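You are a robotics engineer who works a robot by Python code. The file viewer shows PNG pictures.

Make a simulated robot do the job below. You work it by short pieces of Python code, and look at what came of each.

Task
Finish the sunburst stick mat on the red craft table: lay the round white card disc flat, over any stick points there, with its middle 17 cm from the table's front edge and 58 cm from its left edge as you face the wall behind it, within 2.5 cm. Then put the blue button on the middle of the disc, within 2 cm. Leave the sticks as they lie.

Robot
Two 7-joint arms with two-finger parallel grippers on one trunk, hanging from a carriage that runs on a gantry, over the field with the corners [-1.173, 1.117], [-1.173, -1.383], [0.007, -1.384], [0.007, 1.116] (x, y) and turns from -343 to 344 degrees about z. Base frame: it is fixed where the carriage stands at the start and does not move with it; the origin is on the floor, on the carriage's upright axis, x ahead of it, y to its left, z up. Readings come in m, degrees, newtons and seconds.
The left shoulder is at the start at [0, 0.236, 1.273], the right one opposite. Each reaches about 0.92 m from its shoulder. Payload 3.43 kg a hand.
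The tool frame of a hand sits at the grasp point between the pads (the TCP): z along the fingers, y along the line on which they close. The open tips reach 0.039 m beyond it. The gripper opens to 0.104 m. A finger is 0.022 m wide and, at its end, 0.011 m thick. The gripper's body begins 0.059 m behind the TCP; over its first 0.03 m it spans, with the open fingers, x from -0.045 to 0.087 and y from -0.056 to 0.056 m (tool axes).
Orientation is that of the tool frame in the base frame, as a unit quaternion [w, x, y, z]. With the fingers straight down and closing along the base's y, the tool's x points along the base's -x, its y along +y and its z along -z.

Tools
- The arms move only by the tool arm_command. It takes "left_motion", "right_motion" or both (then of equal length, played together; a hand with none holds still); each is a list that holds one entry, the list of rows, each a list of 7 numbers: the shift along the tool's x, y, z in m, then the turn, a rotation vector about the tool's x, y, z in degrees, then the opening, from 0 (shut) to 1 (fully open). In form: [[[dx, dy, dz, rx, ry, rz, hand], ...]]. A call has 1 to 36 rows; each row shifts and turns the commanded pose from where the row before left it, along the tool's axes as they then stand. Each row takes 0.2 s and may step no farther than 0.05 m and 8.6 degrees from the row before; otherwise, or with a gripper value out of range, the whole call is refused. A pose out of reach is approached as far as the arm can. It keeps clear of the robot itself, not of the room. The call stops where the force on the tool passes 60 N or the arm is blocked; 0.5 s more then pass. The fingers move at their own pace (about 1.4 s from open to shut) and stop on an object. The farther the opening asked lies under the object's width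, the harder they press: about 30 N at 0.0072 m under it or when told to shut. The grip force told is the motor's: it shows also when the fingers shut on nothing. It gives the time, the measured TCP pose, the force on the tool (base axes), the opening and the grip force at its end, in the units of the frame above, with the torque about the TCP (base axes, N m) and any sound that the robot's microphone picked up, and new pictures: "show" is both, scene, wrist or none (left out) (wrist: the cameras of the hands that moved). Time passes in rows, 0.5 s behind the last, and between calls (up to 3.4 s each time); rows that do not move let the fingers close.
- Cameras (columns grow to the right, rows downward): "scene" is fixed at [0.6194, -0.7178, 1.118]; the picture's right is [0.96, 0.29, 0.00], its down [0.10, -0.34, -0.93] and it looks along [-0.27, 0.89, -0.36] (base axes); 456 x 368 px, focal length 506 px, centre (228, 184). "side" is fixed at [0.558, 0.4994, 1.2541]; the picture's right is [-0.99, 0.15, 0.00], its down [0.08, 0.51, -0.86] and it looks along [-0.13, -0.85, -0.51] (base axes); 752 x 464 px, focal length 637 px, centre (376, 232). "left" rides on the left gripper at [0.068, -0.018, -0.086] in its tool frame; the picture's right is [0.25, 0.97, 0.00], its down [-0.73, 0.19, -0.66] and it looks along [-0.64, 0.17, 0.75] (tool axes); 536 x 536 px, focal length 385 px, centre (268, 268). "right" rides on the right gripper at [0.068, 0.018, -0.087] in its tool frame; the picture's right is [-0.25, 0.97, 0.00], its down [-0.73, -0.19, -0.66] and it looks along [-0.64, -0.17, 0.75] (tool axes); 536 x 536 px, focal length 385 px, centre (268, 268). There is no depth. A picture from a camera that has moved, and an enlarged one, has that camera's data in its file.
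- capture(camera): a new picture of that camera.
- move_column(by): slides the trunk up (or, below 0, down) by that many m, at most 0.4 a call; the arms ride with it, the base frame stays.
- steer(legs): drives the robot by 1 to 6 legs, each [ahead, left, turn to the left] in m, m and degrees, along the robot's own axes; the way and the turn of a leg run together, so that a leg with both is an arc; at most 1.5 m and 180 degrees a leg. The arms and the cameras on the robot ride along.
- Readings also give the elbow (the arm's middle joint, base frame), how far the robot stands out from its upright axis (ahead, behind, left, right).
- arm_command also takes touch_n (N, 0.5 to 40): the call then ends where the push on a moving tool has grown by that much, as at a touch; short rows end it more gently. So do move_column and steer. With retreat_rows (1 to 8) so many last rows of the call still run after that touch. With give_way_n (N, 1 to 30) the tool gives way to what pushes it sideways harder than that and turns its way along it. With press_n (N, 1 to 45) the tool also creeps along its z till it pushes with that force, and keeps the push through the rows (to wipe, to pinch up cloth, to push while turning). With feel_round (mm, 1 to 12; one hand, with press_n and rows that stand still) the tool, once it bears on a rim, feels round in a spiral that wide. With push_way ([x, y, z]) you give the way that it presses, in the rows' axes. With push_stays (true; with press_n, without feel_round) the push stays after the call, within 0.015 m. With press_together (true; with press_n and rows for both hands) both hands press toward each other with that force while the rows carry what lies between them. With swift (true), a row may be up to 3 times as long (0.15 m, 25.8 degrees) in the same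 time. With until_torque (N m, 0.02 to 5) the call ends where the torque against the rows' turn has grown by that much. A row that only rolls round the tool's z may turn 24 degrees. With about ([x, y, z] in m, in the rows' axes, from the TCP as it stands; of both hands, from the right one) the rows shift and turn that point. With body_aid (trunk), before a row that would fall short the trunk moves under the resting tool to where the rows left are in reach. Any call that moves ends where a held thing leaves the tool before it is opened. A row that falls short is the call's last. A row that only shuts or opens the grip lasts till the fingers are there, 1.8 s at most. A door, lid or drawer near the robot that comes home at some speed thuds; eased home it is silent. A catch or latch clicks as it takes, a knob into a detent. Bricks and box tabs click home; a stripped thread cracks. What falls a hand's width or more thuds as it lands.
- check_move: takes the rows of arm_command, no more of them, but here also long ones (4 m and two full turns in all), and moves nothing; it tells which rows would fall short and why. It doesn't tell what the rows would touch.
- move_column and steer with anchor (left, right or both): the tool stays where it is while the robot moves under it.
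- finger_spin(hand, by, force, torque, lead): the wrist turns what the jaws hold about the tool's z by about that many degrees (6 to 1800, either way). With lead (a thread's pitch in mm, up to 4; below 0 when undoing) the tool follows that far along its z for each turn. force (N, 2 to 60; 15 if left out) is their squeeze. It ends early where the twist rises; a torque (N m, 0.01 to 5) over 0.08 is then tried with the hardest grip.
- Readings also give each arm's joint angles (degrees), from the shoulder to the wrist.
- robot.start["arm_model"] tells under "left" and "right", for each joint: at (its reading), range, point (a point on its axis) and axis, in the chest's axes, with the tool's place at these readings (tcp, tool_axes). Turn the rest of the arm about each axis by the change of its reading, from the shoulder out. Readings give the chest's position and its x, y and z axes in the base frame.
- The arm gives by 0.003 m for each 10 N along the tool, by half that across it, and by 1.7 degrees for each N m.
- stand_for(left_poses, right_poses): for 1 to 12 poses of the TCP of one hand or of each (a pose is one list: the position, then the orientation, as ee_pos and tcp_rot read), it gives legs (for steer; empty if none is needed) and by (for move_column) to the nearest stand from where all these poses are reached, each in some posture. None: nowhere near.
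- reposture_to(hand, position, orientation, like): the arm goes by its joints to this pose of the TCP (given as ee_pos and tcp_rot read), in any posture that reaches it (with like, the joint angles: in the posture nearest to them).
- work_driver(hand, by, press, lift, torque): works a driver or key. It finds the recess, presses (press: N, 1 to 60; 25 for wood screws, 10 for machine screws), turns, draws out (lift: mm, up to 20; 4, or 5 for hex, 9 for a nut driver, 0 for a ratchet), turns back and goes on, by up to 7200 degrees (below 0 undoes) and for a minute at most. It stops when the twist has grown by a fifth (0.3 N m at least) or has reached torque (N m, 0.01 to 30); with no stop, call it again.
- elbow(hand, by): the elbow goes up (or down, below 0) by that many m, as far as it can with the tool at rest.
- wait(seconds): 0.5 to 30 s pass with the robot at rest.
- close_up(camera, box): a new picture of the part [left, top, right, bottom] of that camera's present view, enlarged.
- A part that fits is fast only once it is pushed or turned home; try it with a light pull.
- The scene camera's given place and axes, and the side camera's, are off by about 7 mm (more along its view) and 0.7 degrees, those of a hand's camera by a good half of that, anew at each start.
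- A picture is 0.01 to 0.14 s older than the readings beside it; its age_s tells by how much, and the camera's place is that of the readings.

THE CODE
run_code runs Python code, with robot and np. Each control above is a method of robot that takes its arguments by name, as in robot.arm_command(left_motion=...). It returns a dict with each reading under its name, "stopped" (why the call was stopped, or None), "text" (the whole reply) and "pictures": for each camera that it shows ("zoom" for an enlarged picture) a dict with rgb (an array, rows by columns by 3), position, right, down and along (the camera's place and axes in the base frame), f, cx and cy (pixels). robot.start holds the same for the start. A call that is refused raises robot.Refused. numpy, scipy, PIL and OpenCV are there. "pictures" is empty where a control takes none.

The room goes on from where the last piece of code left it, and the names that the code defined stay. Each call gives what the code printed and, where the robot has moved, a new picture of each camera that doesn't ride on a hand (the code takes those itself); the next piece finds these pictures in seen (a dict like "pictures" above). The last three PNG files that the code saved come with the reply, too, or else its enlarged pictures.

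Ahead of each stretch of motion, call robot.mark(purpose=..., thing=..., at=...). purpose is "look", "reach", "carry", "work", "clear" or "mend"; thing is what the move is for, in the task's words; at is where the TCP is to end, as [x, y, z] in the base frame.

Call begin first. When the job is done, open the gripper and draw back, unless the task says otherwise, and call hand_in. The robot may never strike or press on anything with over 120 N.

Request:
begin()

```text
The code runs in /workdir/runs/start0.
time: 0.0
left_ee_pos: [0.401, 0.0399, 0.9314]
left_tcp_rot: [0.0, 0.0, 1.0, 0.0]
left_ft_force: [-0.4, 0.3, 0.0]
left_ft_torque: [0.01, -0.01, 0.01]
left_grip_width: 0.1038
left_grasp_force: 0.1
left_joint angles: [-26.1, -25.9, 77.2, 58.2, 54.8, -141.1, 80.9]
left_elbow: [0.0733, 0.2006, 1.0582]
right_ee_pos: [0.3413, -0.2136, 1.0107]
right_tcp_rot: [0.001, 0.001, 1.0, 0.0]
right_ft_force: [0.4, 0.0, 0.0]
right_ft_torque: [-0.02, 0.0, 0.0]
right_grip_width: 0.104
right_grasp_force: 0.0
right_joint angles: [-3.7, -57.5, 95.1, 80.5, 105.8, 163.9, 109.5]
right_elbow: [-0.0061, -0.2352, 1.0826]
trunk travel left (down, up): [-0.286, 0.354]
robot x, y, heading: [-0.0001, 0.002, -0.1]
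stands out: [0.455, 0.212, 0.346, 0.311]
chest position: [0.0004, 0.0004, 1.2746]
chest axes: [[1.0, 0.0, 0.0], [0.0, 1.0, 0.0], [0.0, 0.0, 1.0]]
at 0 s; pictures: scene, side
```

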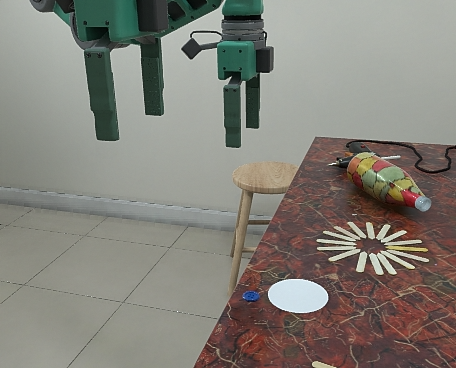

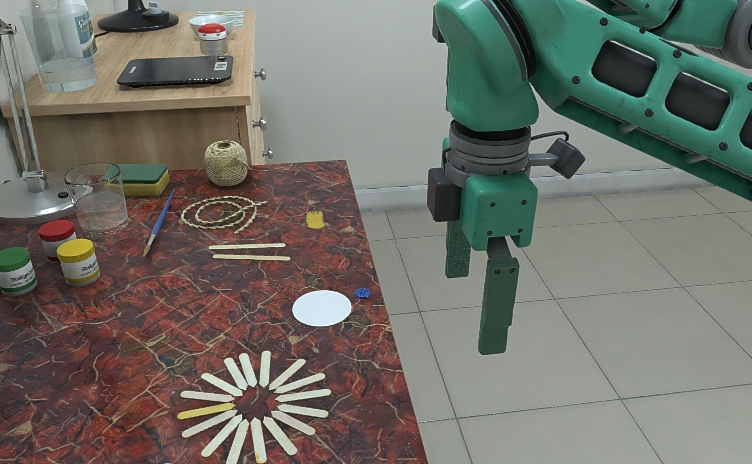

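```python
from PIL import Image
import json
print(robot.start.keys())
for k,v in robot.start['pictures'].items():
    print(k,{a:b for a,b in v.items() if a!='rgb'})
print(robot.start['arm_model'])
P={}
for c in ['scene','side','left','right']:
    r=robot.capture(camera=c)
    print(r['pictures'].keys())
    P[c]=r['pictures'][c]
    print({a:b for a,b in P[c].items() if a!='rgb'})
Image.fromarray(P['left']['rgb']).save('l.png')
Image.fromarray(P['right']['rgb']).save('r.png')
Image.fromarray(P['scene']['rgb']).resize((456*2,368*2),Image.LANCZOS).save('s.png')
```

```text
dict_keys(['stopped', 'text', 'time', 'left_ee_pos', 'left_tcp_rot', 'left_ft_force', 'left_ft_torque', 'left_grip_width', 'left_grasp_force', 'left_joint angles', 'left_elbow', 'right_ee_pos', 'right_tcp_rot', 'right_ft_force', 'right_ft_torque', 'right_grip_width', 'right_grasp_force', 'right_joint angles', 'right_elbow', 'trunk travel left (down, up)', 'robot x, y, heading', 'stands out', 'chest position', 'chest axes', 'pictures', 'arm_model'])
scene {'position': array([ 0.6194, -0.7178,  1.118 ]), 'right': array([0.9577, 0.2877, 0.    ]), 'down': array([ 0.1035, -0.3446, -0.933 ]), 'along': array([-0.2684,  0.8936, -0.3598]), 'f': 505.5, 'cx': 228.0, 'cy': 184.0, 'age_s': 0.061}
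right {'position': array([ 0.274 , -0.1959,  1.097 ]), 'right': array([0.2533, 0.9674, 0.0013]), 'down': array([ 0.7277, -0.1915,  0.6586]), 'along': array([ 0.6374, -0.1659, -0.7525]), 'f': 385.1, 'cx': 268.0, 'cy': 268.0, 'age_s': 0.029}
left {'position': array([0.3335, 0.0223, 1.0178]), 'right': array([-0.2537,  0.9672, -0.0011]), 'down': array([0.7276, 0.1917, 0.6587]), 'along': array([ 0.6373,  0.1664, -0.7524]), 'f': 385.1, 'cx': 268.0, 'cy': 268.0, 'age_s': 0.029}
side {'position': array([0.558 , 0.4994, 1.2541]), 'right': array([-0.9885,  0.1512,  0.    ]), 'down': array([ 0.0775,  0.5063, -0.8588]), 'along': array([-0.1299, -0.849 , -0.5122]), 'f': 637.4, 'cx': 376.0, 'cy': 232.0, 'age_s': 0.089}
{'left': {'at': [-26.06, -25.93, 77.2, 58.23, 54.8, -141.13, 80.85], 'range': [[-107.0, 107.0], [-66.0, 124.0], [-26.0, 95.0], [2.0, 147.0], [-164.0, 164.0], [-164.0, 164.0], [-172.0, 172.0]], 'point': [[0.0, 0.2359, 0.1028], [0.0, 0.2359, 0.0], [-0.0635, 0.267, -0.1454], [0.0709, 0.2012, -0.2173], [0.1842, 0.1458, -0.2125], [0.401, 0.0398, -0.127], [0.401, 0.0398, -0.197]], 'axis': [[0.0, 0.0, 1.0], [-0.4394, -0.8983, 0.0], [-0.4394, -0.8983, 0.0], [-0.4394, -0.8983, 0.0], [-0.8468, 0.4142, -0.3337], [-0.855, -0.1375, 0.5001], [-0.0001, 0.0, 1.0]], 'slides': [False, False, False, False, False, False, False], 'tcp': [0.401, 0.0398, -0.3415], 'tool_axes': [[-1.0, 0.0002, -0.0001], [0.0002, 1.0, 0.0], [0.0001, 0.0, -1.0]]}, 'right': {'at': [-3.68, -57.46, 95.11, 80.46, 105.82, 163.87, 109.51], 'range': [[-107.0, 107.0], [-66.0, 124.0], [-26.0, 95.0], [2.0, 147.0], [-164.0, 164.0], [-164.0, 164.0], [-172.0, 172.0]], 'point': [[0.0, -0.2359, 0.1028], [0.0, -0.2359, 0.0], [-0.136, -0.2447, -0.087], [-0.0078, -0.2364, -0.1921], [0.1159, -0.2284, -0.1684], [0.3413, -0.2139, -0.0477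], [0.3414, -0.2139, -0.1177]], 'axis': [[0.0, 0.0, -1.0], [0.0643, -0.9979, 0.0], [0.0643, -0.9979, 0.0], [0.0643, -0.9979, 0.0], [0.8802, 0.0567, 0.4713], [0.8169, 0.2892, -0.4991], [0.0013, 0.0001, -1.0]], 'slides': [False, False, False, False, False, False, False], 'tcp': [0.3416, -0.2139, -0.2622], 'tool_axes': [[-1.0, 0.0, -0.0013], [0.0001, 1.0, 0.0001], [0.0013, 0.0001, -1.0]]}}
dict_keys(['scene'])
{'position': array([ 0.6194, -0.7178,  1.118 ]), 'right': array([0.9577, 0.2877, 0.    ]), 'down': array([ 0.1035, -0.3446, -0.933 ]), 'along': array([-0.2684,  0.8936, -0.3598]), 'f': 505.5, 'cx': 228.0, 'cy': 184.0, 'age_s': 0.061}
dict_keys(['side'])
{'position': array([0.558 , 0.4994, 1.2541]), 'right': array([-0.9885,  0.1512,  0.    ]), 'down': array([ 0.0775,  0.5063, -0.8588]), 'along': array([-0.1299, -0.849 , -0.5122]), 'f': 637.4, 'cx': 376.0, 'cy': 232.0, 'age_s': 0.089}
dict_keys(['left'])
{'position': array([0.3335, 0.0223, 1.0178]), 'right': array([-0.2537,  0.9672, -0.0011]), 'down': array([0.7276, 0.1917, 0.6587]), 'along': array([ 0.6373,  0.1664, -0.7524]), 'f': 385.1, 'cx': 268.0, 'cy': 268.0, 'age_s': 0.029}
dict_keys(['right'])
{'position': array([ 0.274 , -0.1959,  1.097 ]), 'right': array([0.2533, 0.9674, 0.0013]), 'down': array([ 0.7277, -0.1915,  0.6586]), 'along': array([ 0.6374, -0.1659, -0.7525]), 'f': 385.1, 'cx': 268.0, 'cy': 268.0, 'age_s': 0.029}
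at 0 s; pictures: l.png, r.png, s.png
```

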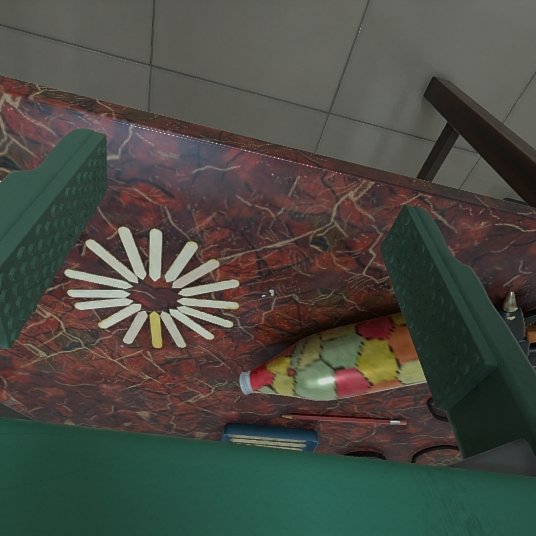

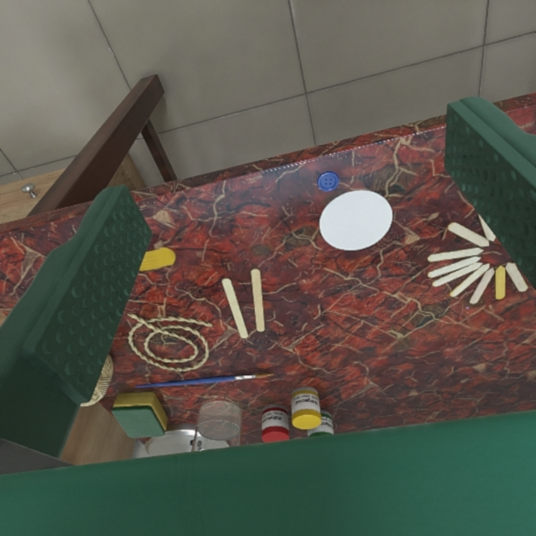

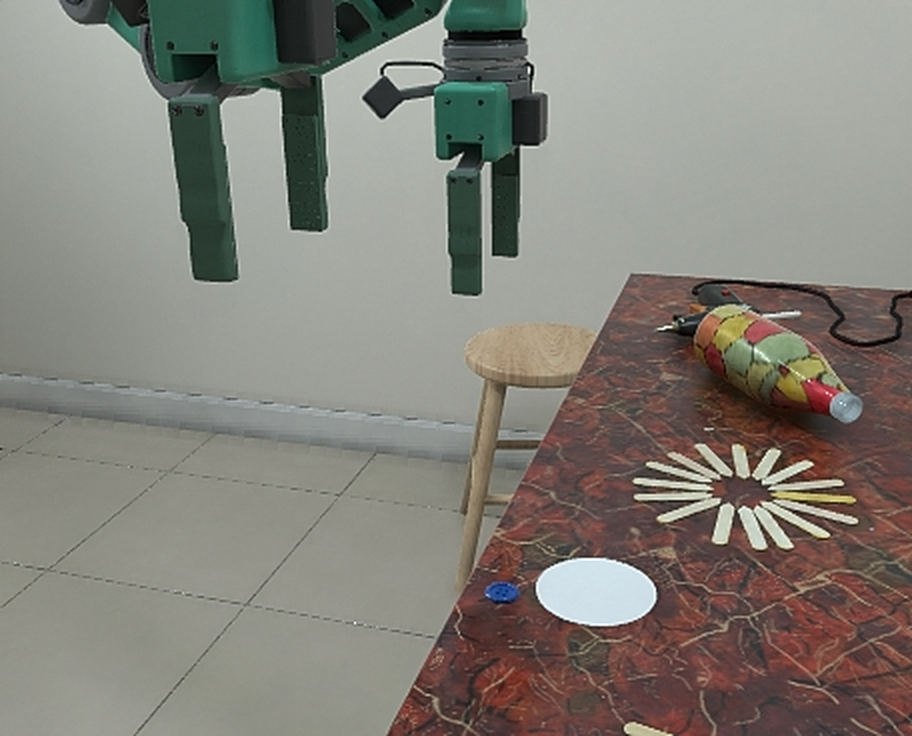

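```python
Z={}
def cu(name,cam,box,save=True):
    r=robot.close_up(camera=cam,box=box)
    z=r['pictures']['zoom']; Z[name]=z
    print(name,z['rgb'].shape,z['f'],z['cx'],z['cy'])
    if save: Image.fromarray(z['rgb']).save(name+'.png')
    return z
cu('sc_disc','scene',[230,260,340,330])
cu('si_disc','side',[280,270,390,340])
cu('r_disc','right',[300,155,410,265])
```

```text
sc_disc (368, 456, 3) 2095.7 -8.3 -276.1
si_disc (464, 752, 3) 4225.1 647.8 -251.9
r_disc (536, 536, 3) 1876.4 -155.9 550.6
at 0 s; pictures: sc_disc.png, si_disc.png, r_disc.png
```

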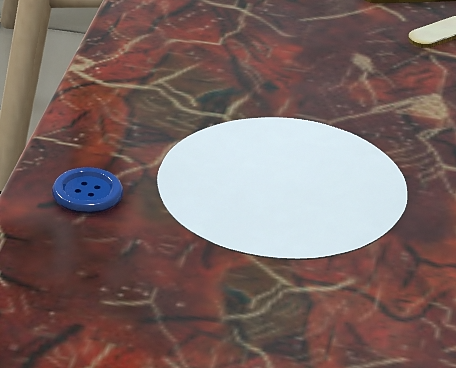

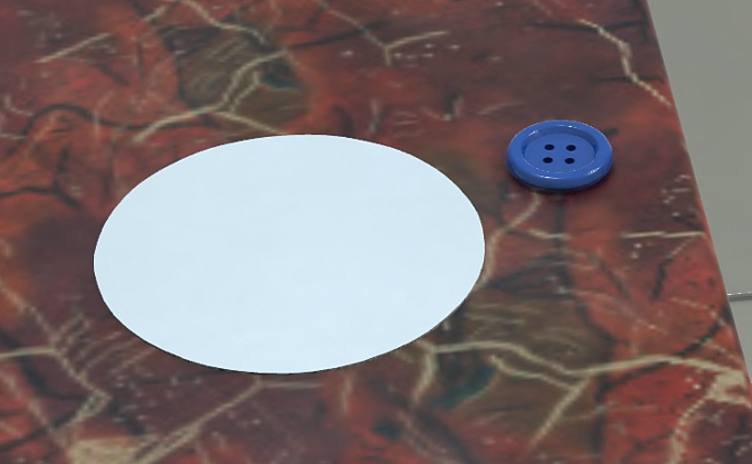

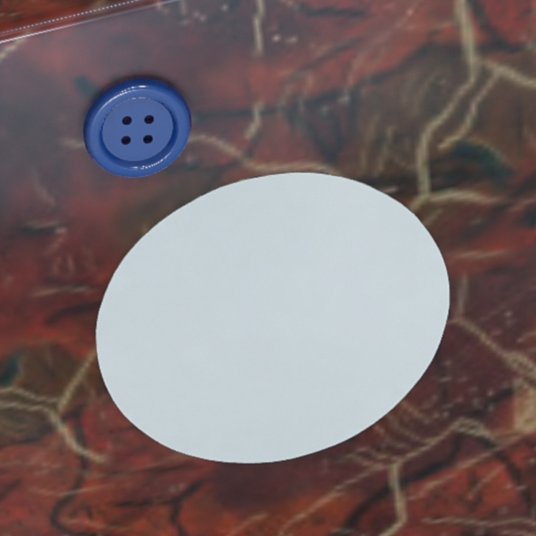

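```python
import cv2
from scipy.spatial.transform import Rotation as Rot
from scipy.optimize import least_squares
def ray(p,u,v):
    d=p['along']+p['right']*(u-p['cx'])/p['f']+p['down']*(v-p['cy'])/p['f']
    return np.array(p['position']),d/np.linalg.norm(d)
def onz(p,u,v,z):
    o,d=ray(p,u,v); return o+d*(z-o[2])/d[2]
def proj(p,X):
    d=np.array(X)-p['position']; a=d@p['along']
    return np.array([p['cx']+p['f']*(d@p['right'])/a,p['cy']+p['f']*(d@p['down'])/a])
def tri(obs):
    A=np.zeros((3,3));b=np.zeros(3)
    for p,u,v in obs:
        o,d=ray(p,u,v);M=np.eye(3)-np.outer(d,d);A+=M;b+=M@o
    X=np.linalg.solve(A,b)
    return X,[np.round(np.linalg.norm(np.cross(X-ray(p,u,v)[0],ray(p,u,v)[1])),4) for p,u,v in obs]
print('button',tri([(Z['sc_disc'],87.5,188),(Z['si_disc'],559,154),(Z['r_disc'],137,130)]))
print('button sc,si',tri([(Z['sc_disc'],87.5,188),(Z['si_disc'],559,154)]))
def disc_contour(p,seed,thr=150):
    m=(p['rgb'].min(axis=2)>thr).astype(np.uint8)
    n,lab=cv2.connectedComponents(m)
    m=(lab==lab[seed[1],seed[0]]).astype(np.uint8)
    c=max(cv2.findContours(m,cv2.RETR_EXTERNAL,cv2.CHAIN_APPROX_NONE)[0],key=len)[:,0,:]
    return c+0.5
def circfit(pts):
    A=np.c_[2*pts[:,0],2*pts[:,1],np.ones(len(pts))];b=(pts[:,:2]**2).sum(1)
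    s=np.linalg.lstsq(A,b,rcond=None)[0];r=np.sqrt(s[2]+s[0]**2+s[1]**2)
    return s[:2],r,np.std(np.linalg.norm(pts[:,:2]-s[:2],axis=1))
C={'sc_disc':disc_contour(Z['sc_disc'],(280,190)),'si_disc':disc_contour(Z['si_disc'],(290,250)),'r_disc':disc_contour(Z['r_disc'],(270,320))}
for z in [0.74,0.75,0.76,0.77,0.78]:
    for k in C:
        pts=np.array([onz(Z[k],u,v,z) for u,v in C[k]])
        print(z,k,circfit(pts))
```

```text
button (array([ 0.47810907, -0.18169618,  0.74884004]), [np.float64(0.0109), np.float64(0.0064), np.float64(0.0057)])
button sc,si (array([ 0.48014419, -0.17718304,  0.75094379]), [np.float64(0.0081), np.float64(0.0081)])
0.74 sc_disc (array([ 0.5436121 , -0.14358117]), np.float64(0.039597781135107805), np.float64(0.00041562561183369155))
0.74 si_disc (array([ 0.52703002, -0.17183986]), np.float64(0.038363235505190614), np.float64(0.00014012277914791788))
0.74 r_disc (array([ 0.53542595, -0.16280276]), np.float64(0.03974956248340313), np.float64(0.00011397577600937199))
0.75 sc_disc (array([ 0.54561707, -0.15877215]), np.float64(0.038550220787615), np.float64(0.0004046302252772474))
0.75 si_disc (array([ 0.52763243, -0.15878326]), np.float64(0.03761701423490757), np.float64(0.00013739718531115895))
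0.75 r_disc (array([ 0.52810309, -0.16372985]), np.float64(0.038636129360617257), np.float64(0.00011078317724160361))
0.76 sc_disc (array([ 0.54762204, -0.17396312]), np.float64(0.037502660440127344), np.float64(0.00039363483872079813))
0.76 si_disc (array([ 0.52823484, -0.14572666]), np.float64(0.036870792964624276), np.float64(0.0001346715914743936))
0.76 r_disc (array([ 0.52078024, -0.16465694]), np.float64(0.03752269623783372), np.float64(0.00010759057847383348))
0.77 sc_disc (array([ 0.54962701, -0.1891541 ]), np.float64(0.036455100092631545), np.float64(0.0003826394521643533))
0.77 si_disc (array([ 0.52883725, -0.13267006]), np.float64(0.036124571694345846), np.float64(0.00013194599763763205))
0.77 r_disc (array([ 0.51345738, -0.16558404]), np.float64(0.03640926311505331), np.float64(0.00010439797970606222))
0.78 sc_disc (array([ 0.55163198, -0.20434507]), np.float64(0.035407539745146814), np.float64(0.00037164406560790796))
0.78 si_disc (array([ 0.52943967, -0.11961346]), np.float64(0.03537835042405581), np.float64(0.00012922040380087234))
0.78 r_disc (array([ 0.50613453, -0.16651113]), np.float64(0.035295829992270975), np.float64(0.00010120538093829277))
at 0 s; pictures: none, as the robot has not moved
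```

```python
def ortho(p,z,x0,x1,y0,y1,res):
    # picture: up=+x, left=+y
    xs=np.arange(x1,x0,-res); ys=np.arange(y1,y0,-res)
    X,Y=np.meshgrid(xs,ys,indexing='ij')
    D=np.stack([X,Y,np.full_like(X,z)],-1)-p['position']
    a=D@p['along']
    U=p['cx']+p['f']*(D@p['right'])/a-0.5;V=p['cy']+p['f']*(D@p['down'])/a-0.5
    U[a<=0]=-10
    return cv2.remap(p['rgb'],U.astype(np.float32),V.astype(np.float32),cv2.INTER_CUBIC)
ims=[ortho(P[c],0.75,0.38,0.85,-0.7,0.75,0.0015) for c in ['scene','side','left','right']]
Image.fromarray(np.vstack(ims)).save('o.png')
print('corner left-front scene',onz(P['scene'],315.5,137,0.75))
print('left edge scene',onz(P['scene'],455,145,0.75))
print('front edge scene',onz(P['scene'],194,367,0.75))
print('corner right-front side',onz(P['side'],346,160,0.75), onz(P['side'],428,463,0.75))
print('sun', onz(P['scene'],371,246,0.75),onz(P['side'],255,403,0.75),onz(P['left'],155,296,0.75),onz(P['right'],497,255,0.75))
cu('sc_corner','scene',[290,110,456,244])
cu('si_sun','side',[160,340,360,464])
```

```text
corner left-front scene [0.46811872 0.59682688 0.75      ]
left edge scene [0.81589309 0.62392454 0.75      ]
front edge scene [ 0.46358976 -0.32240146  0.75      ]
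corner right-front side [ 0.44614202 -0.60948343  0.75      ] [0.44630202 0.09953186 0.75      ]
sun [0.63120778 0.00598204 0.75      ] [ 0.61131707 -0.00420948  0.75      ] [ 0.62429347 -0.01704853  0.75      ] [ 0.61629244 -0.00946534  0.75      ]
sc_corner (368, 456, 3) 1388.3 -170.1 203.2
si_sun (464, 752, 3) 2385.2 810.1 -404.1
at 0 s; pictures: o.png, sc_corner.png, si_sun.png
```

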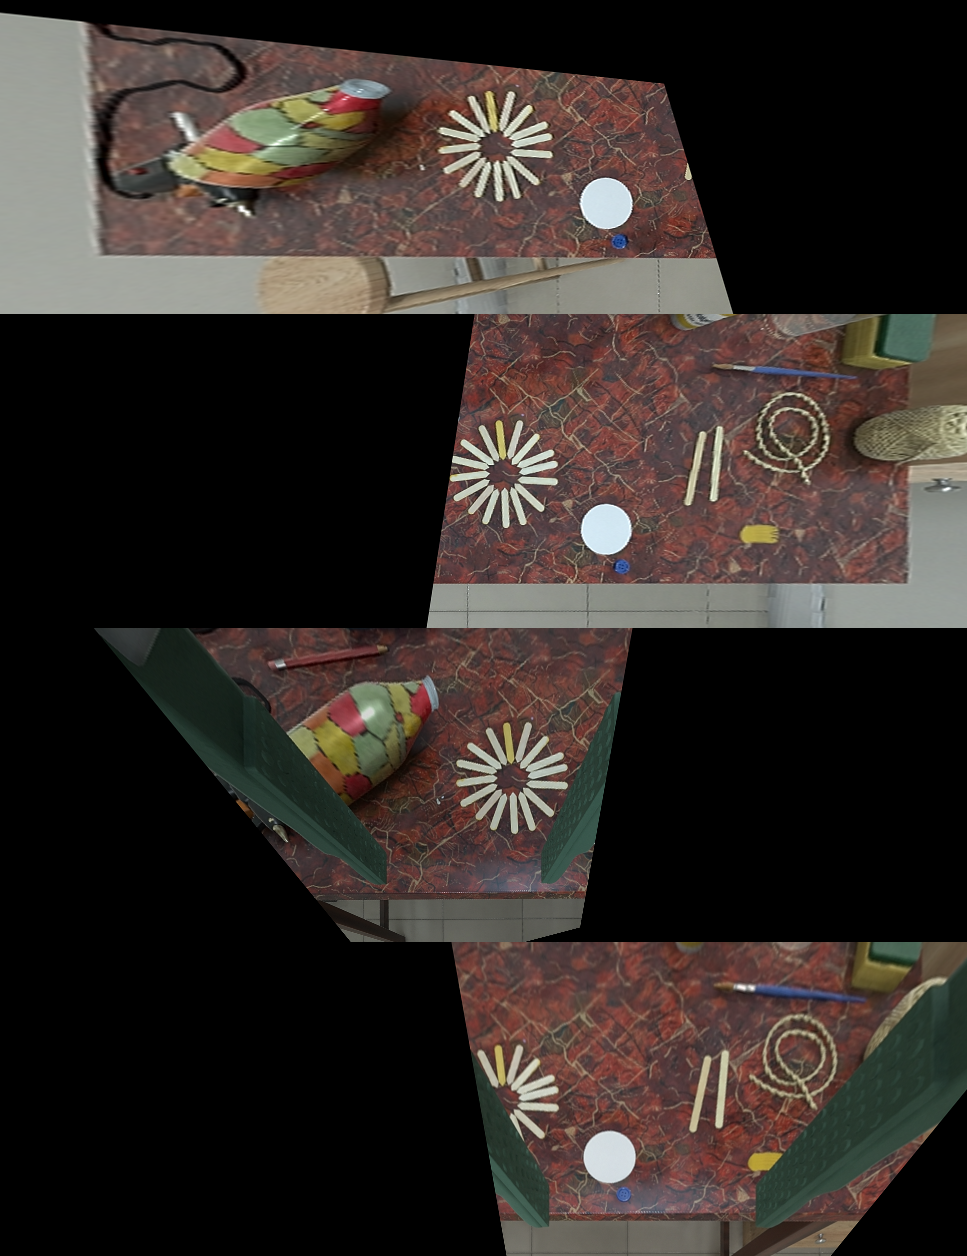

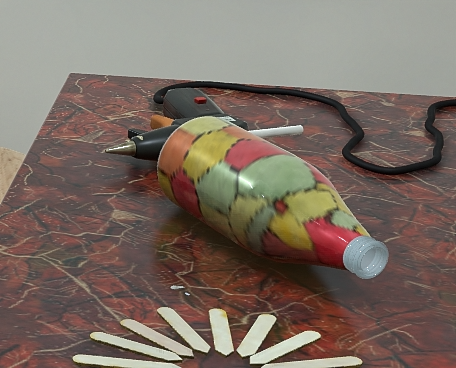

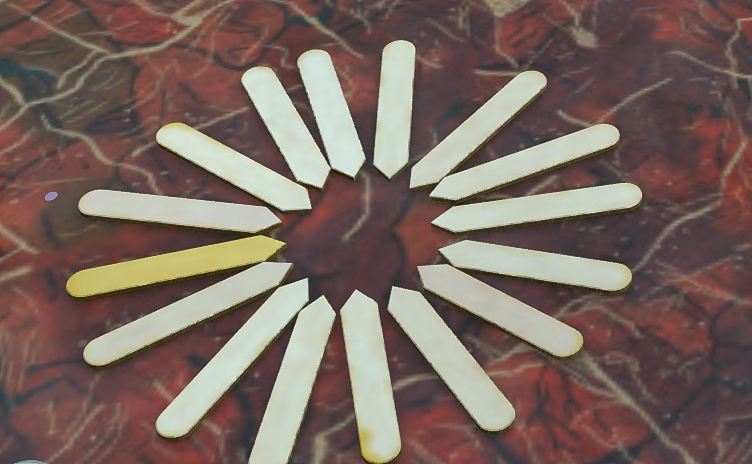

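```python
cu('si_edge','side',[300,312,345,340])
cu('si_tip','side',[460,310,540,364])
cu('sc_tip','scene',[75,85,175,150])
```

```text
si_edge (464, 752, 3) 10198.6 1232.0 -1272.0
si_tip (464, 752, 3) 5477.0 -689.5 -670.2
sc_tip (368, 456, 3) 2305.2 697.7 487.2
at 0 s; pictures: si_edge.png, si_tip.png, sc_tip.png
```

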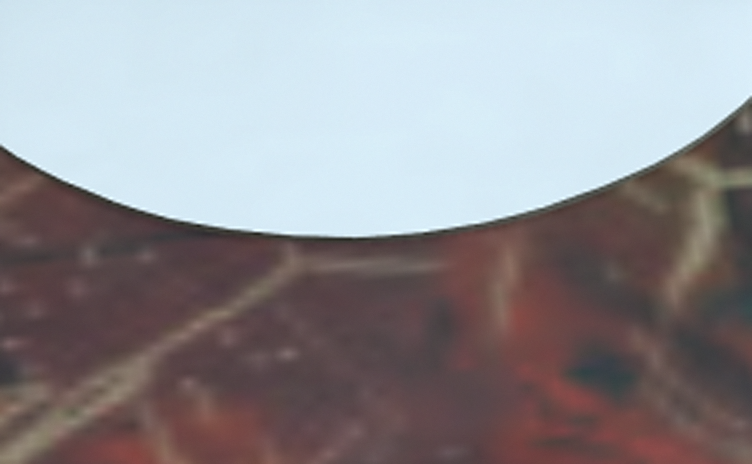

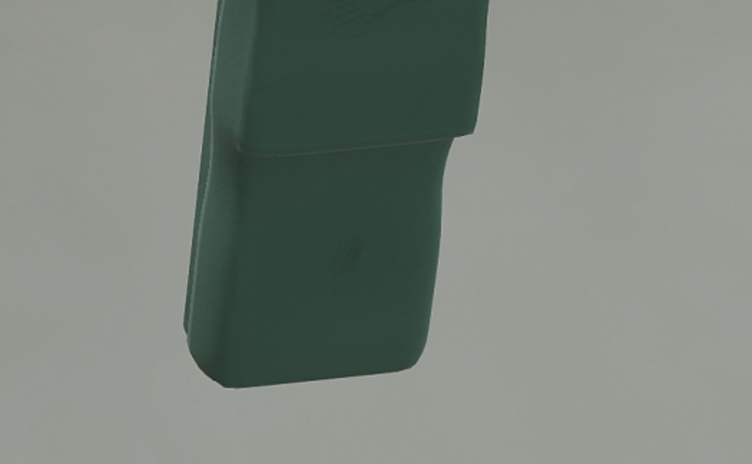

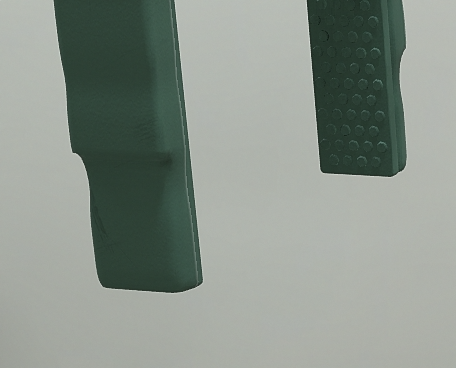

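```python
# high-res mosaics by close-ups, then feature matches on the table plane
def mosaic(cam,boxes,z,ext,res):
    out=None
    for b in boxes:
        p=robot.close_up(camera=cam,box=b)['pictures']['zoom']
        im=ortho(p,z,*ext,res)
        q=dict(p); q['rgb']=np.full_like(p['rgb'],255)
        m=cv2.erode(ortho(q,z,*ext,res)[:,:,0],np.ones((5,5)))>250
        if out is None: out=np.zeros_like(im)
        out[m]=im[m]
    return out
ext=(0.42,0.85,-0.65,0.65);res=0.0007
def tiles(x0,y0,x1,y1,w,h):
    nx=int(np.ceil((x1-x0-w)/(w*0.85)))+1; ny=int(np.ceil((y1-y0-h)/(h*0.85)))+1
    return [[int(x),int(y),int(x)+w,int(y)+h] for x in np.linspace(x0,x1-w,nx) for y in np.linspace(y0,y1-h,ny)]
M={}
M['scene']=mosaic('scene',tiles(190,125,456,368,114,92),0.75,ext,res)
M['side']=mosaic('side',tiles(0,150,440,464,235,145),0.75,ext,res)
M['left']=mosaic('left',tiles(0,70,536,470,220,220),0.75,ext,res)
M['right']=mosaic('right',tiles(0,90,536,470,220,220),0.75,ext,res)
Image.fromarray(np.vstack([M[k] for k in M])).resize((1100,int(1100*4*M['scene'].shape[0]/M['scene'].shape[1]))).save('o.png')
qd=[0,0,1,0]
print(robot.stand_for(right_poses=[[0.528,-0.161,0.789]+qd,[0.619,-0.005,0.79]+qd,[0.619,-0.005,0.85]+qd,[0.473,-0.184,0.789]+qd])['text'])
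```

```text
legs: [[0.0, 0.0, 30.0]]
by: -0.1
at 0 s; pictures: scene, side, o.png
```

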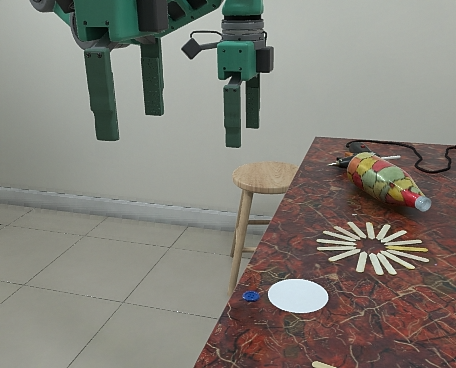

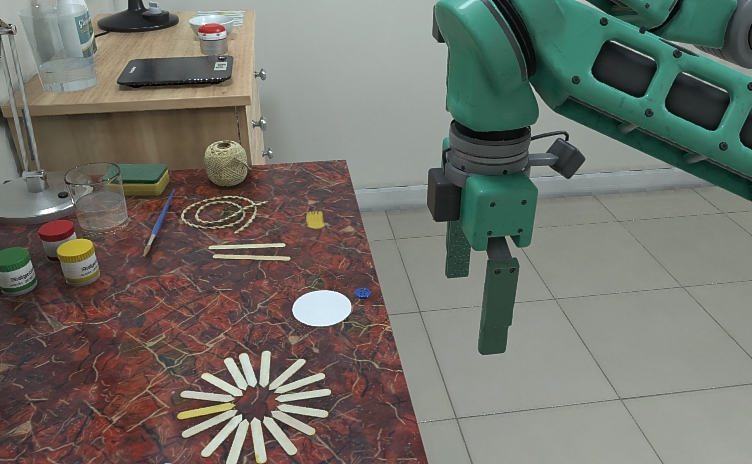

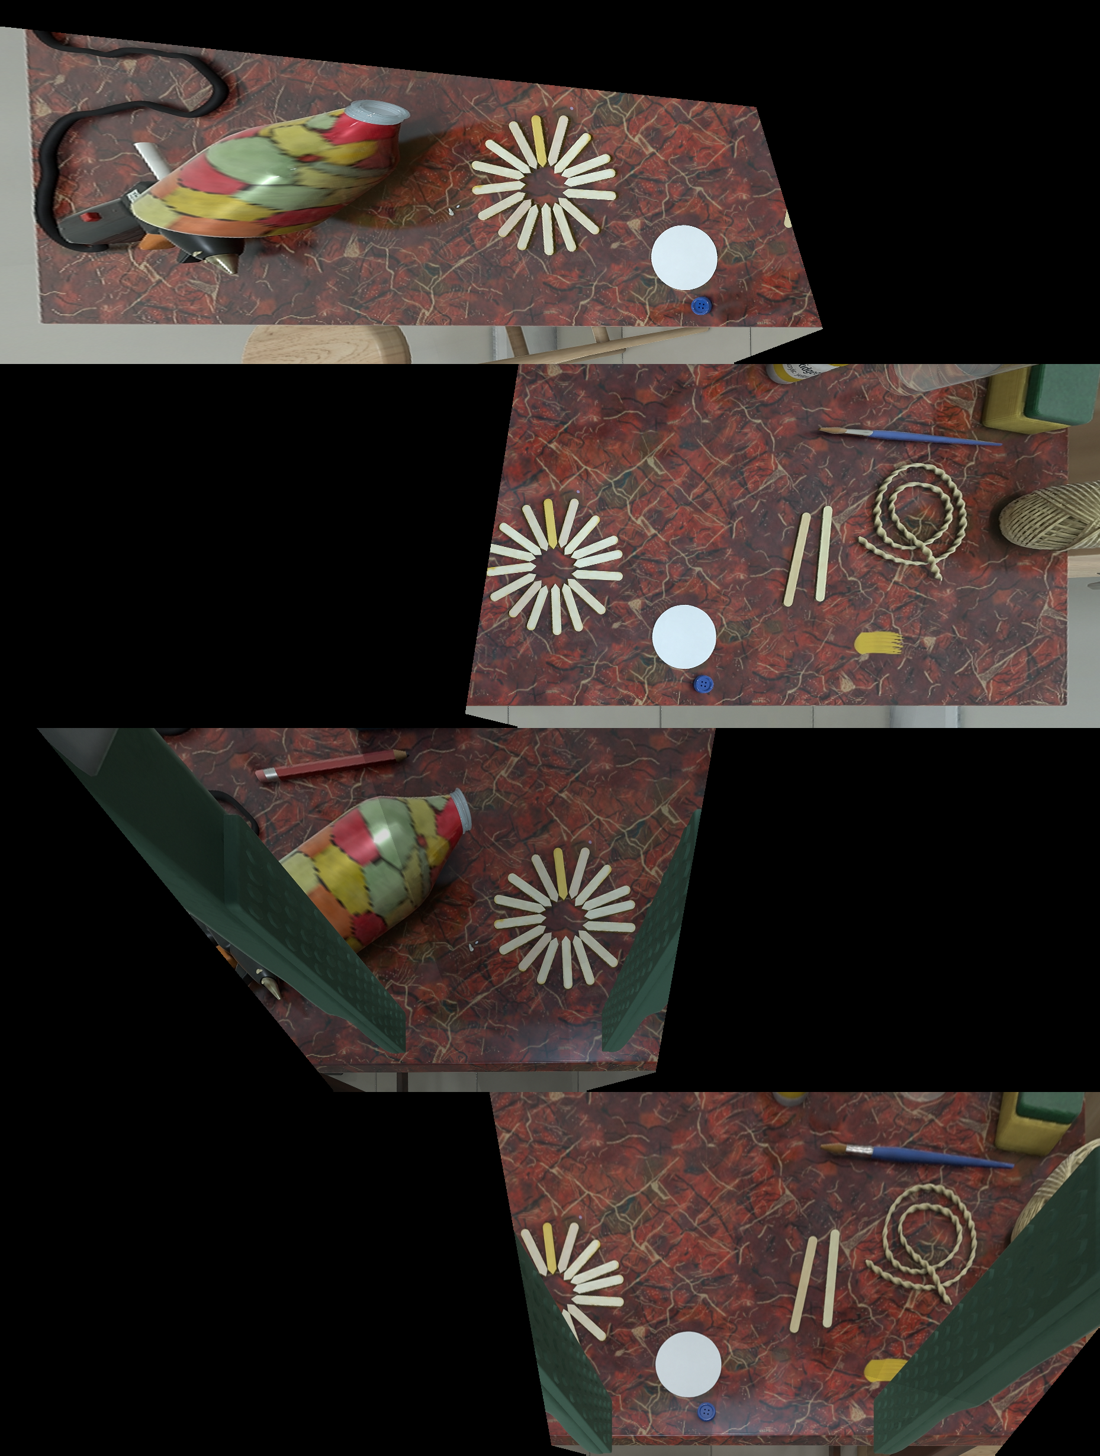

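```python
sift=cv2.SIFT_create(8000,contrastThreshold=0.015)
def feats(im):
    g=cv2.createCLAHE(3,(12,6)).apply(cv2.cvtColor(im,cv2.COLOR_RGB2GRAY))
    return sift.detectAndCompute(g,cv2.erode((im.sum(2)>0).astype(np.uint8),np.ones((15,15))))
F={k:feats(M[k]) for k in M}
def o2w(pt): return np.array([ext[1]-pt[1]*res,ext[3]-pt[0]*res,0.75])
cams=list(M); matches=[]
for i,a in enumerate(cams):
    for b in cams[i+1:]:
        mm=cv2.BFMatcher().knnMatch(F[a][1],F[b][1],k=2)
        g=[(F[a][0][m.queryIdx].pt,F[b][0][m.trainIdx].pt) for m,n in mm if m.distance<0.8*n.distance]
        g=np.array([x for x in g if np.linalg.norm(np.subtract(*x))*res<0.05])
        H,inl=cv2.findHomography(g[:,0],g[:,1],cv2.RANSAC,1.5)
        g=g[inl[:,0]>0]; print(a,b,len(g))
        g=g[np.random.RandomState(0).permutation(len(g))[:120]]
        matches.append((a,b,np.array([proj(P[a],o2w(x)) for x in g[:,0]]),np.array([proj(P[b],o2w(x)) for x in g[:,1]])))
def adj(p,x):
    R=Rot.from_rotvec(x[3:6]).as_matrix(); q=dict(p)
    q['position']=p['position']+x[:3]
    for k in ['right','down','along']: q[k]=R@p[k]
    return q
def onzv(p,uv,z):
    d=p['along']+np.outer((uv[:,0]-p['cx'])/p['f'],p['right'])+np.outer((uv[:,1]-p['cy'])/p['f'],p['down'])
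    return p['position']+d*((z-p['position'][2])/d[:,2])[:,None]
def resid(x,zfix=None):
    z=x[-1]; Q={c:adj(P[c],x[6*i:6*i+6]) for i,c in enumerate(cams)}; r=[]
    for a,b,ua,ub in matches: r.append(((onzv(Q[a],ua,z)-onzv(Q[b],ub,z))[:,:2]/0.001).ravel())
    for i,c in enumerate(cams):
        s=1 if i<2 else 0.55
        r.append(x[6*i:6*i+3]/(0.005*s)); r.append(x[6*i+3:6*i+6]/np.radians(0.45*s))
    if zfix: r.append([(z-zfix)/0.0005])
    return np.concatenate(r)
x0=np.zeros(25);x0[-1]=0.75
S=least_squares(resid,x0); xs=S.x; zt=xs[-1]
print(zt,np.round(xs[:24].reshape(4,6)*[1000,1000,1000,57.3,57.3,57.3],2),np.std(S.fun))
CX={c:xs[6*i:6*i+6] for i,c in enumerate(cams)}
print('LF corner',onz(adj(Z['sc_corner'],CX['scene']),70,73,zt),'left edge',onz(adj(Z['sc_corner'],CX['scene']),455,97,zt))
print('front',onz(adj(P['scene'],CX['scene']),194,367,zt),onz(adj(P['side'],CX['side']),346,160,zt),onz(adj(P['side'],CX['side']),428,463,zt))
print('sun',onz(adj(Z['si_sun'],CX['side']),362,234,zt+0.002))
for k,c in [('sc_disc','scene'),('si_disc','side'),('r_disc','right')]:
    print(circfit(onzv(adj(Z[k],CX[c]),C[k],zt)))
print('button',tri([(adj(Z['sc_disc'],CX['scene']),87.5,188),(adj(Z['si_disc'],CX['side']),559,154),(adj(Z['r_disc'],CX['right']),137,130)]))

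def q2R(q): return Rot.from_quat([q[1],q[2],q[3],q[0]])
def R2q(R): q=R.as_quat(); return [q[3],q[0],q[1],q[2]]
RD=q2R([0,0,1,0])
def Ryaw(a): return Rot.from_euler('z',a,degrees=True)*RD
def rows_from(p0,R0,poses):
    rows=[];p=np.array(p0,float);R=R0
    for p1,R1,h in poses:
        rows.append([*R.inv().apply(np.array(p1)-p),*(R.inv()*R1).as_rotvec(degrees=True),h]);p=np.array(p1,float);R=R1
    return [[float(v) for v in r] for r in rows]
st=robot.start
for hand in ['right','left']:
  for yaw in [0,20,-20]:
    rows=rows_from(st[hand+'_ee_pos'],q2R(st[hand+'_tcp_rot']),[([0.528,-0.161,0.85],Ryaw(yaw),1),([0.528,-0.161,0.789],Ryaw(yaw),1),([0.619,-0.005,0.80],Ryaw(yaw),1),([0.619,-0.005,0.83],Ryaw(yaw),1),([0.473,-0.184,0.789],Ryaw(yaw),1)])
    print(hand,yaw,robot.check_move(**{hand+'_motion':[rows]})['text'])
```

```text
scene side 1159
scene left 924
scene right 1048
side left 781
side right 2437
left right 799
0.7540458369985951 [[-5.38  1.73  3.95 -0.53  1.    0.53]
 [ 1.82 -3.91  4.74 -0.21  0.05  0.07]
 [-3.94  5.14  0.58  0.19  0.27 -0.25]
 [ 5.02 -4.48 -3.21  0.09 -0.25  0.1 ]] 0.21281681020973797
LF corner [0.44773797 0.56466381 0.75404584] left edge [0.78550997 0.56634618 0.75404584]
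front [ 0.44861433 -0.32653839  0.75404584] [ 0.44789119 -0.62619108  0.75404584] [0.4477142  0.09182042 0.75404584]
sun [ 0.61210452 -0.01090878  0.75604584]
(array([ 0.52952033, -0.16698719]), np.float64(0.03791897839912042), np.float64(0.00016294759011689744))
(array([ 0.5296896 , -0.16872369]), np.float64(0.03795861360334476), np.float64(0.00011203887714821912))
(array([ 0.53012146, -0.16779862]), np.float64(0.03802581327799434), np.float64(9.874647094052493e-05))
button (array([ 0.47373243, -0.18886517,  0.75647665]), [np.float64(0.0002), np.float64(0.0002), np.float64(0.0002)])
right 0 right hand would fall short: row 3 (row 3: joint 7 at its end (1 is at the shoulder); short by 0.006 m and 0.0 degrees; another posture of the arm reaches the last pose; with body_aid the robot looks for a place from which the rows are in reach)
right 20 right hand would fall short: row 3 (row 3: the arm is stretched; short by 0.004 m and 0.0 degrees; another posture of the arm reaches the last pose; with body_aid the robot looks for a place from which the rows are in reach)
right -20 right hand would fall short: row 3, 4, 5 (row 3: joint 7 at its end (1 is at the shoulder); short by 0.126 m and 0.0 degrees; another posture of the arm reaches the last pose; with body_aid the robot looks for a place from which the rows are in reach)
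left 0 left hand would fall short: row 2, 3 (row 2: the arm is stretched; short by 0.017 m and 0.0 degrees; another posture of the arm reaches the last pose; with body_aid the robot looks for a place from which the rows are in reach)
left 20 left hand would fall short: row 2, 3 (row 2: the arm is stretched; short by 0.018 m and 0.0 degrees; another posture of the arm reaches the last pose; with body_aid the robot looks for a place from which the rows are in reach)
left -20 left hand would fall short: row 2, 3 (row 2: the arm is stretched; short by 0.017 m and 0.0 degrees; another posture of the arm reaches the last pose; with body_aid the robot looks for a place from which the rows are in reach)
at 0 s; pictures: scene, side
```

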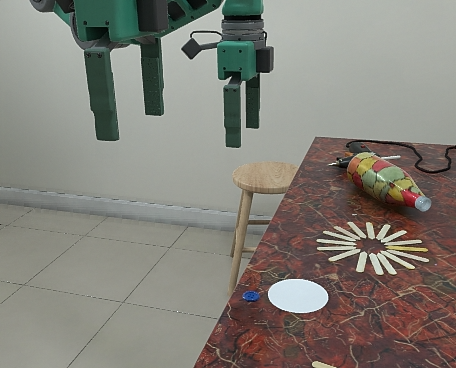

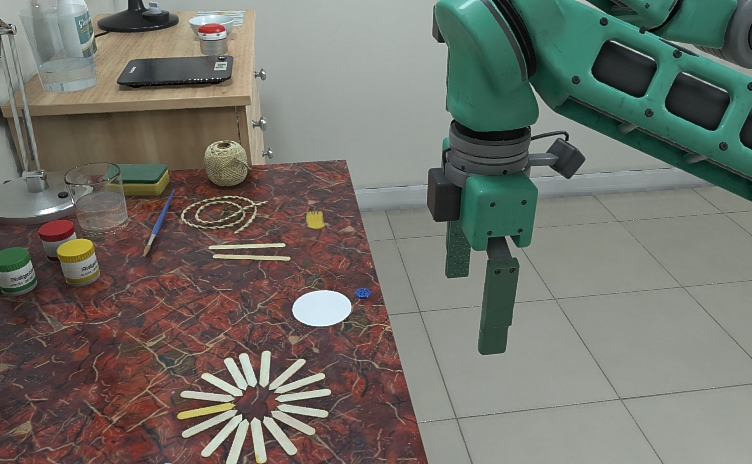

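```python
robot.mark(purpose='reach',thing='round white card disc',at=[0.530,-0.168,0.793])
st=robot.steer(legs=[[0,0,17]])
print(st['text'])
for yaw in [17,30,40]:
    rows=rows_from(st['right_ee_pos'],q2R(st['right_tcp_rot']),[([0.53,-0.168,0.84],Ryaw(yaw),1),([0.53,-0.168,0.787],Ryaw(yaw),1),([0.622,-0.005,0.81],Ryaw(yaw),1),([0.622,-0.005,0.787],Ryaw(yaw),1),([0.619,-0.005,0.84],Ryaw(yaw),1),([0.473,-0.189,0.83],Ryaw(yaw),1),([0.473,-0.189,0.789],Ryaw(yaw),1),([0.622,-0.005,0.80],Ryaw(yaw),1)])
    print(yaw,robot.check_move(right_motion=[rows])['text'])
```

```text
time: 1.5
left_ee_pos: [0.3713, 0.1563, 0.9312]
left_tcp_rot: [0.0, -0.149, 0.989, 0.0]
left_ft_force: [-0.8, 0.3, 0.0]
left_ft_torque: [-0.01, 0.01, -0.02]
left_grip_width: 0.1038
left_grasp_force: 0.0
left_joint angles: [-26.0, -25.9, 77.2, 58.3, 54.8, -141.1, 80.8]
left_elbow: [0.0083, 0.2143, 1.0578]
right_ee_pos: [0.3897, -0.1029, 1.0109]
right_tcp_rot: [0.002, -0.149, 0.989, 0.0]
right_ft_force: [-0.3, 0.3, -0.1]
right_ft_torque: [0.02, -0.01, -0.01]
right_grip_width: 0.104
right_grasp_force: 0.0
right_joint angles: [-3.7, -57.5, 95.2, 80.4, 105.8, 163.9, 109.5]
right_elbow: [0.0644, -0.2275, 1.0817]
trunk travel left (down, up): [-0.286, 0.354]
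robot x, y, heading: [-0.0004, 0.002, 17.2]
stands out: [0.455, 0.212, 0.346, 0.311]
chest position: [0.0004, 0.0002, 1.2746]
chest axes: [[0.9552, 0.2959, 0.0], [-0.2959, 0.9552, -0.0001], [0.0, 0.0001, 1.0]]
17 every row is in reach
30 every row is in reach
40 every row is in reach
at 1 s; pictures: scene, side
```

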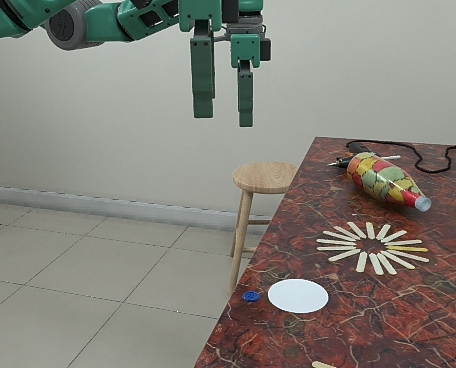

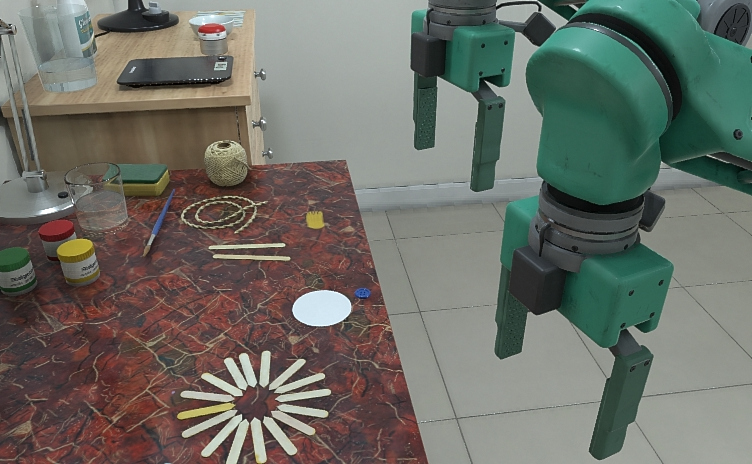

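```python
RP=[P['right'],robot.capture(camera='right')['pictures']['right']]
def bez(cps,t):
    c=[np.array(x,float) for x in cps]
    while len(c)>1: c=[a*(1-t)+b*t for a,b in zip(c,c[1:])]
    return c[0]
def path(cps,R1,h0,h1,n,st_=None):
    s=st_ or st
    p0=np.array(s['right_ee_pos']);R0=q2R(s['right_tcp_rot'])
    T=np.linspace(0,1,400);B=np.array([bez([p0]+list(cps),t) for t in T]);L=np.r_[0,np.cumsum(np.linalg.norm(np.diff(B,axis=0),axis=1))]
    rv=(R0.inv()*R1).as_rotvec() if R1 is not None else np.zeros(3);out=[]
    for i in range(1,n+1):
        u=(1-np.cos(np.pi*i/n))/2
        out.append((bez([p0]+list(cps),np.interp(u*L[-1],L,T)),R0*Rot.from_rotvec(rv*u),h0+(h1-h0)*min(1,2*i/n)))
    return rows_from(p0,R0,out)
def rep(s):
    print('stopped',s['stopped'])
    print('\n'.join(l for l in s['text'].split('\n') if not l.startswith(('left','chest axes','stands','trunk','robot x'))))
YAW=20
rows=path([[0.53,-0.168,0.91],[0.53,-0.168,0.818]],Ryaw(YAW),0.85,0.85,11)
print(robot.check_move(right_motion=[rows])['text'])
st=robot.arm_command(right_motion=[rows],show='wrist');rep(st)
RP.append(st['pictures']['right']);Image.fromarray(RP[-1]['rgb']).save('r.png')
```

```text
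every row is in reach
stopped None
time: 4.3
right_ee_pos: [0.5304, -0.1687, 0.8189]
right_tcp_rot: [-0.002, -0.176, 0.984, 0.0]
right_ft_force: [-0.7, 0.8, 0.6]
right_ft_torque: [0.01, -0.02, -0.03]
right_grip_width: 0.0878
right_grasp_force: 0.0
right_joint angles: [10.2, -16.1, 55.5, 59.1, 137.8, 122.4, 124.5]
right_elbow: [0.1552, -0.2149, 1.0157]
right joints allow a turn about the tool's z of: [50.0, -300.0]
chest position: [-0.0002, 0.0003, 1.2714]
at 4 s; pictures: scene, side, r.png
```

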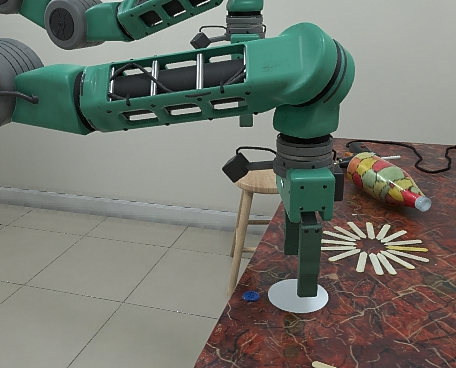

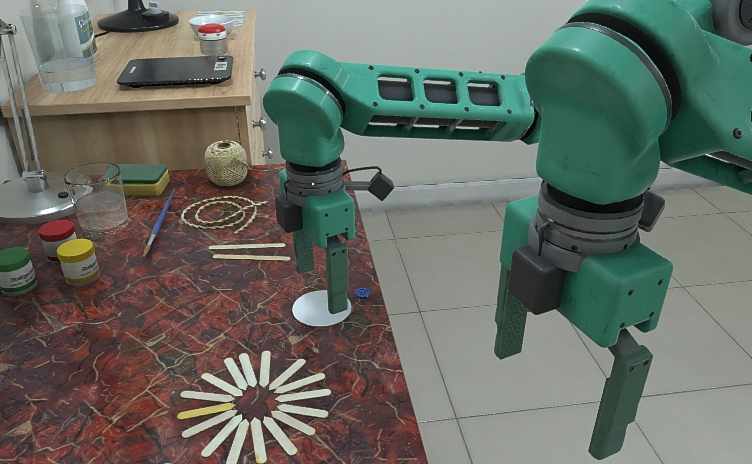

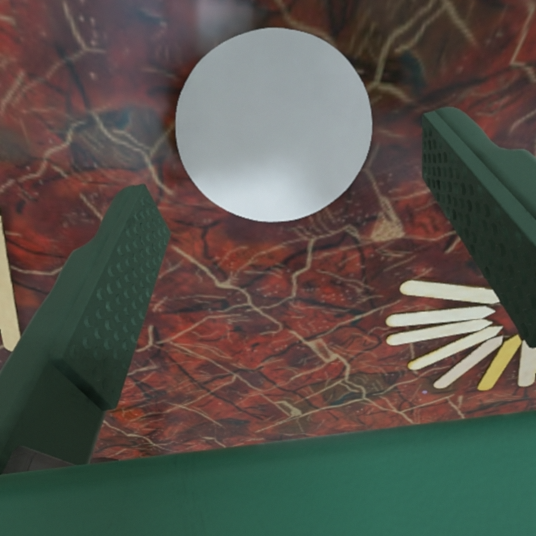

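```python
def tool2w(s,v): return np.array(s['right_ee_pos'])+q2R(s['right_tcp_rot']).apply(v)
for sx in (1,-1):
    for sy in (-1,1): print(sx,sy,proj(RP[-1],tool2w(st,[0.011*sx,0.0439*sy,0.039])))
def dcont(p,X):
    uv=proj(p,X).astype(int); im=p['rgb'].astype(float); g=im[:,:,1]
    m=((g>0.68*g[uv[1],uv[0]])&(im[:,:,2]>0.92*im[:,:,0])).astype(np.uint8)
    m=cv2.morphologyEx(m,cv2.MORPH_OPEN,cv2.getStructuringElement(cv2.MORPH_ELLIPSE,(15,15)))
    n,lab=cv2.connectedComponents(m);m=(lab==lab[uv[1],uv[0]]).astype(np.uint8)
    c=max(cv2.findContours(m,cv2.RETR_EXTERNAL,cv2.CHAIN_APPROX_NONE)[0],key=len)[:,0,:]+0.5
    d=c-c.mean(0); return c+0.45*d/np.linalg.norm(d,axis=1)[:,None]
DC=[dcont(p,[0.53,-0.165,0.752]) for p in RP]
for z in (0.745,0.75,0.755):
    for p,c in zip(RP,DC): print(z,circfit(onzv(p,c,z)))
cu('tipL','right',[100,160,200,260]);cu('tipR','right',[390,95,490,195]);cu('si_h','side',[250,230,410,340])
```

```text
1 -1 [141.32727237 188.63063154]
1 1 [387.01187783 127.12479987]
-1 -1 [166.86377965 235.88534481]
-1 1 [390.58778988 185.47431787]
0.745 (array([ 0.5317082 , -0.16325548]), np.float64(0.039585704810204354), np.float64(0.00035329357873175693))
0.745 (array([ 0.52784051, -0.16872807]), np.float64(0.03975713301703199), np.float64(0.0003549583839703142))
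0.745 (array([ 0.52729016, -0.16568075]), np.float64(0.04145314214977724), np.float64(0.0001550385506109789))
0.75 (array([ 0.52804757, -0.16371918]), np.float64(0.03902340786688187), np.float64(0.0003482752040338671))
0.75 (array([ 0.52488868, -0.16782799]), np.float64(0.039193841248581496), np.float64(0.00034992922012828714))
0.75 (array([ 0.52522667, -0.16596591]), np.float64(0.04015692131958096), np.float64(0.0001501905659139489))
0.755 (array([ 0.52438694, -0.16418288]), np.float64(0.038461110923553816), np.float64(0.00034325682933596807))
0.755 (array([ 0.52193684, -0.1669279 ]), np.float64(0.0386305494801322), np.float64(0.0003449000562862573))
0.755 (array([ 0.52316319, -0.16625106]), np.float64(0.038860700489382054), np.float64(0.000145342581216921))
tipL (536, 536, 3) 2064.0 900.5 578.9
tipR (536, 536, 3) 2064.0 -653.9 927.3
si_h (464, 752, 3) 2688.7 570.0 8.4
at 4 s; pictures: tipL.png, tipR.png, si_h.png
```

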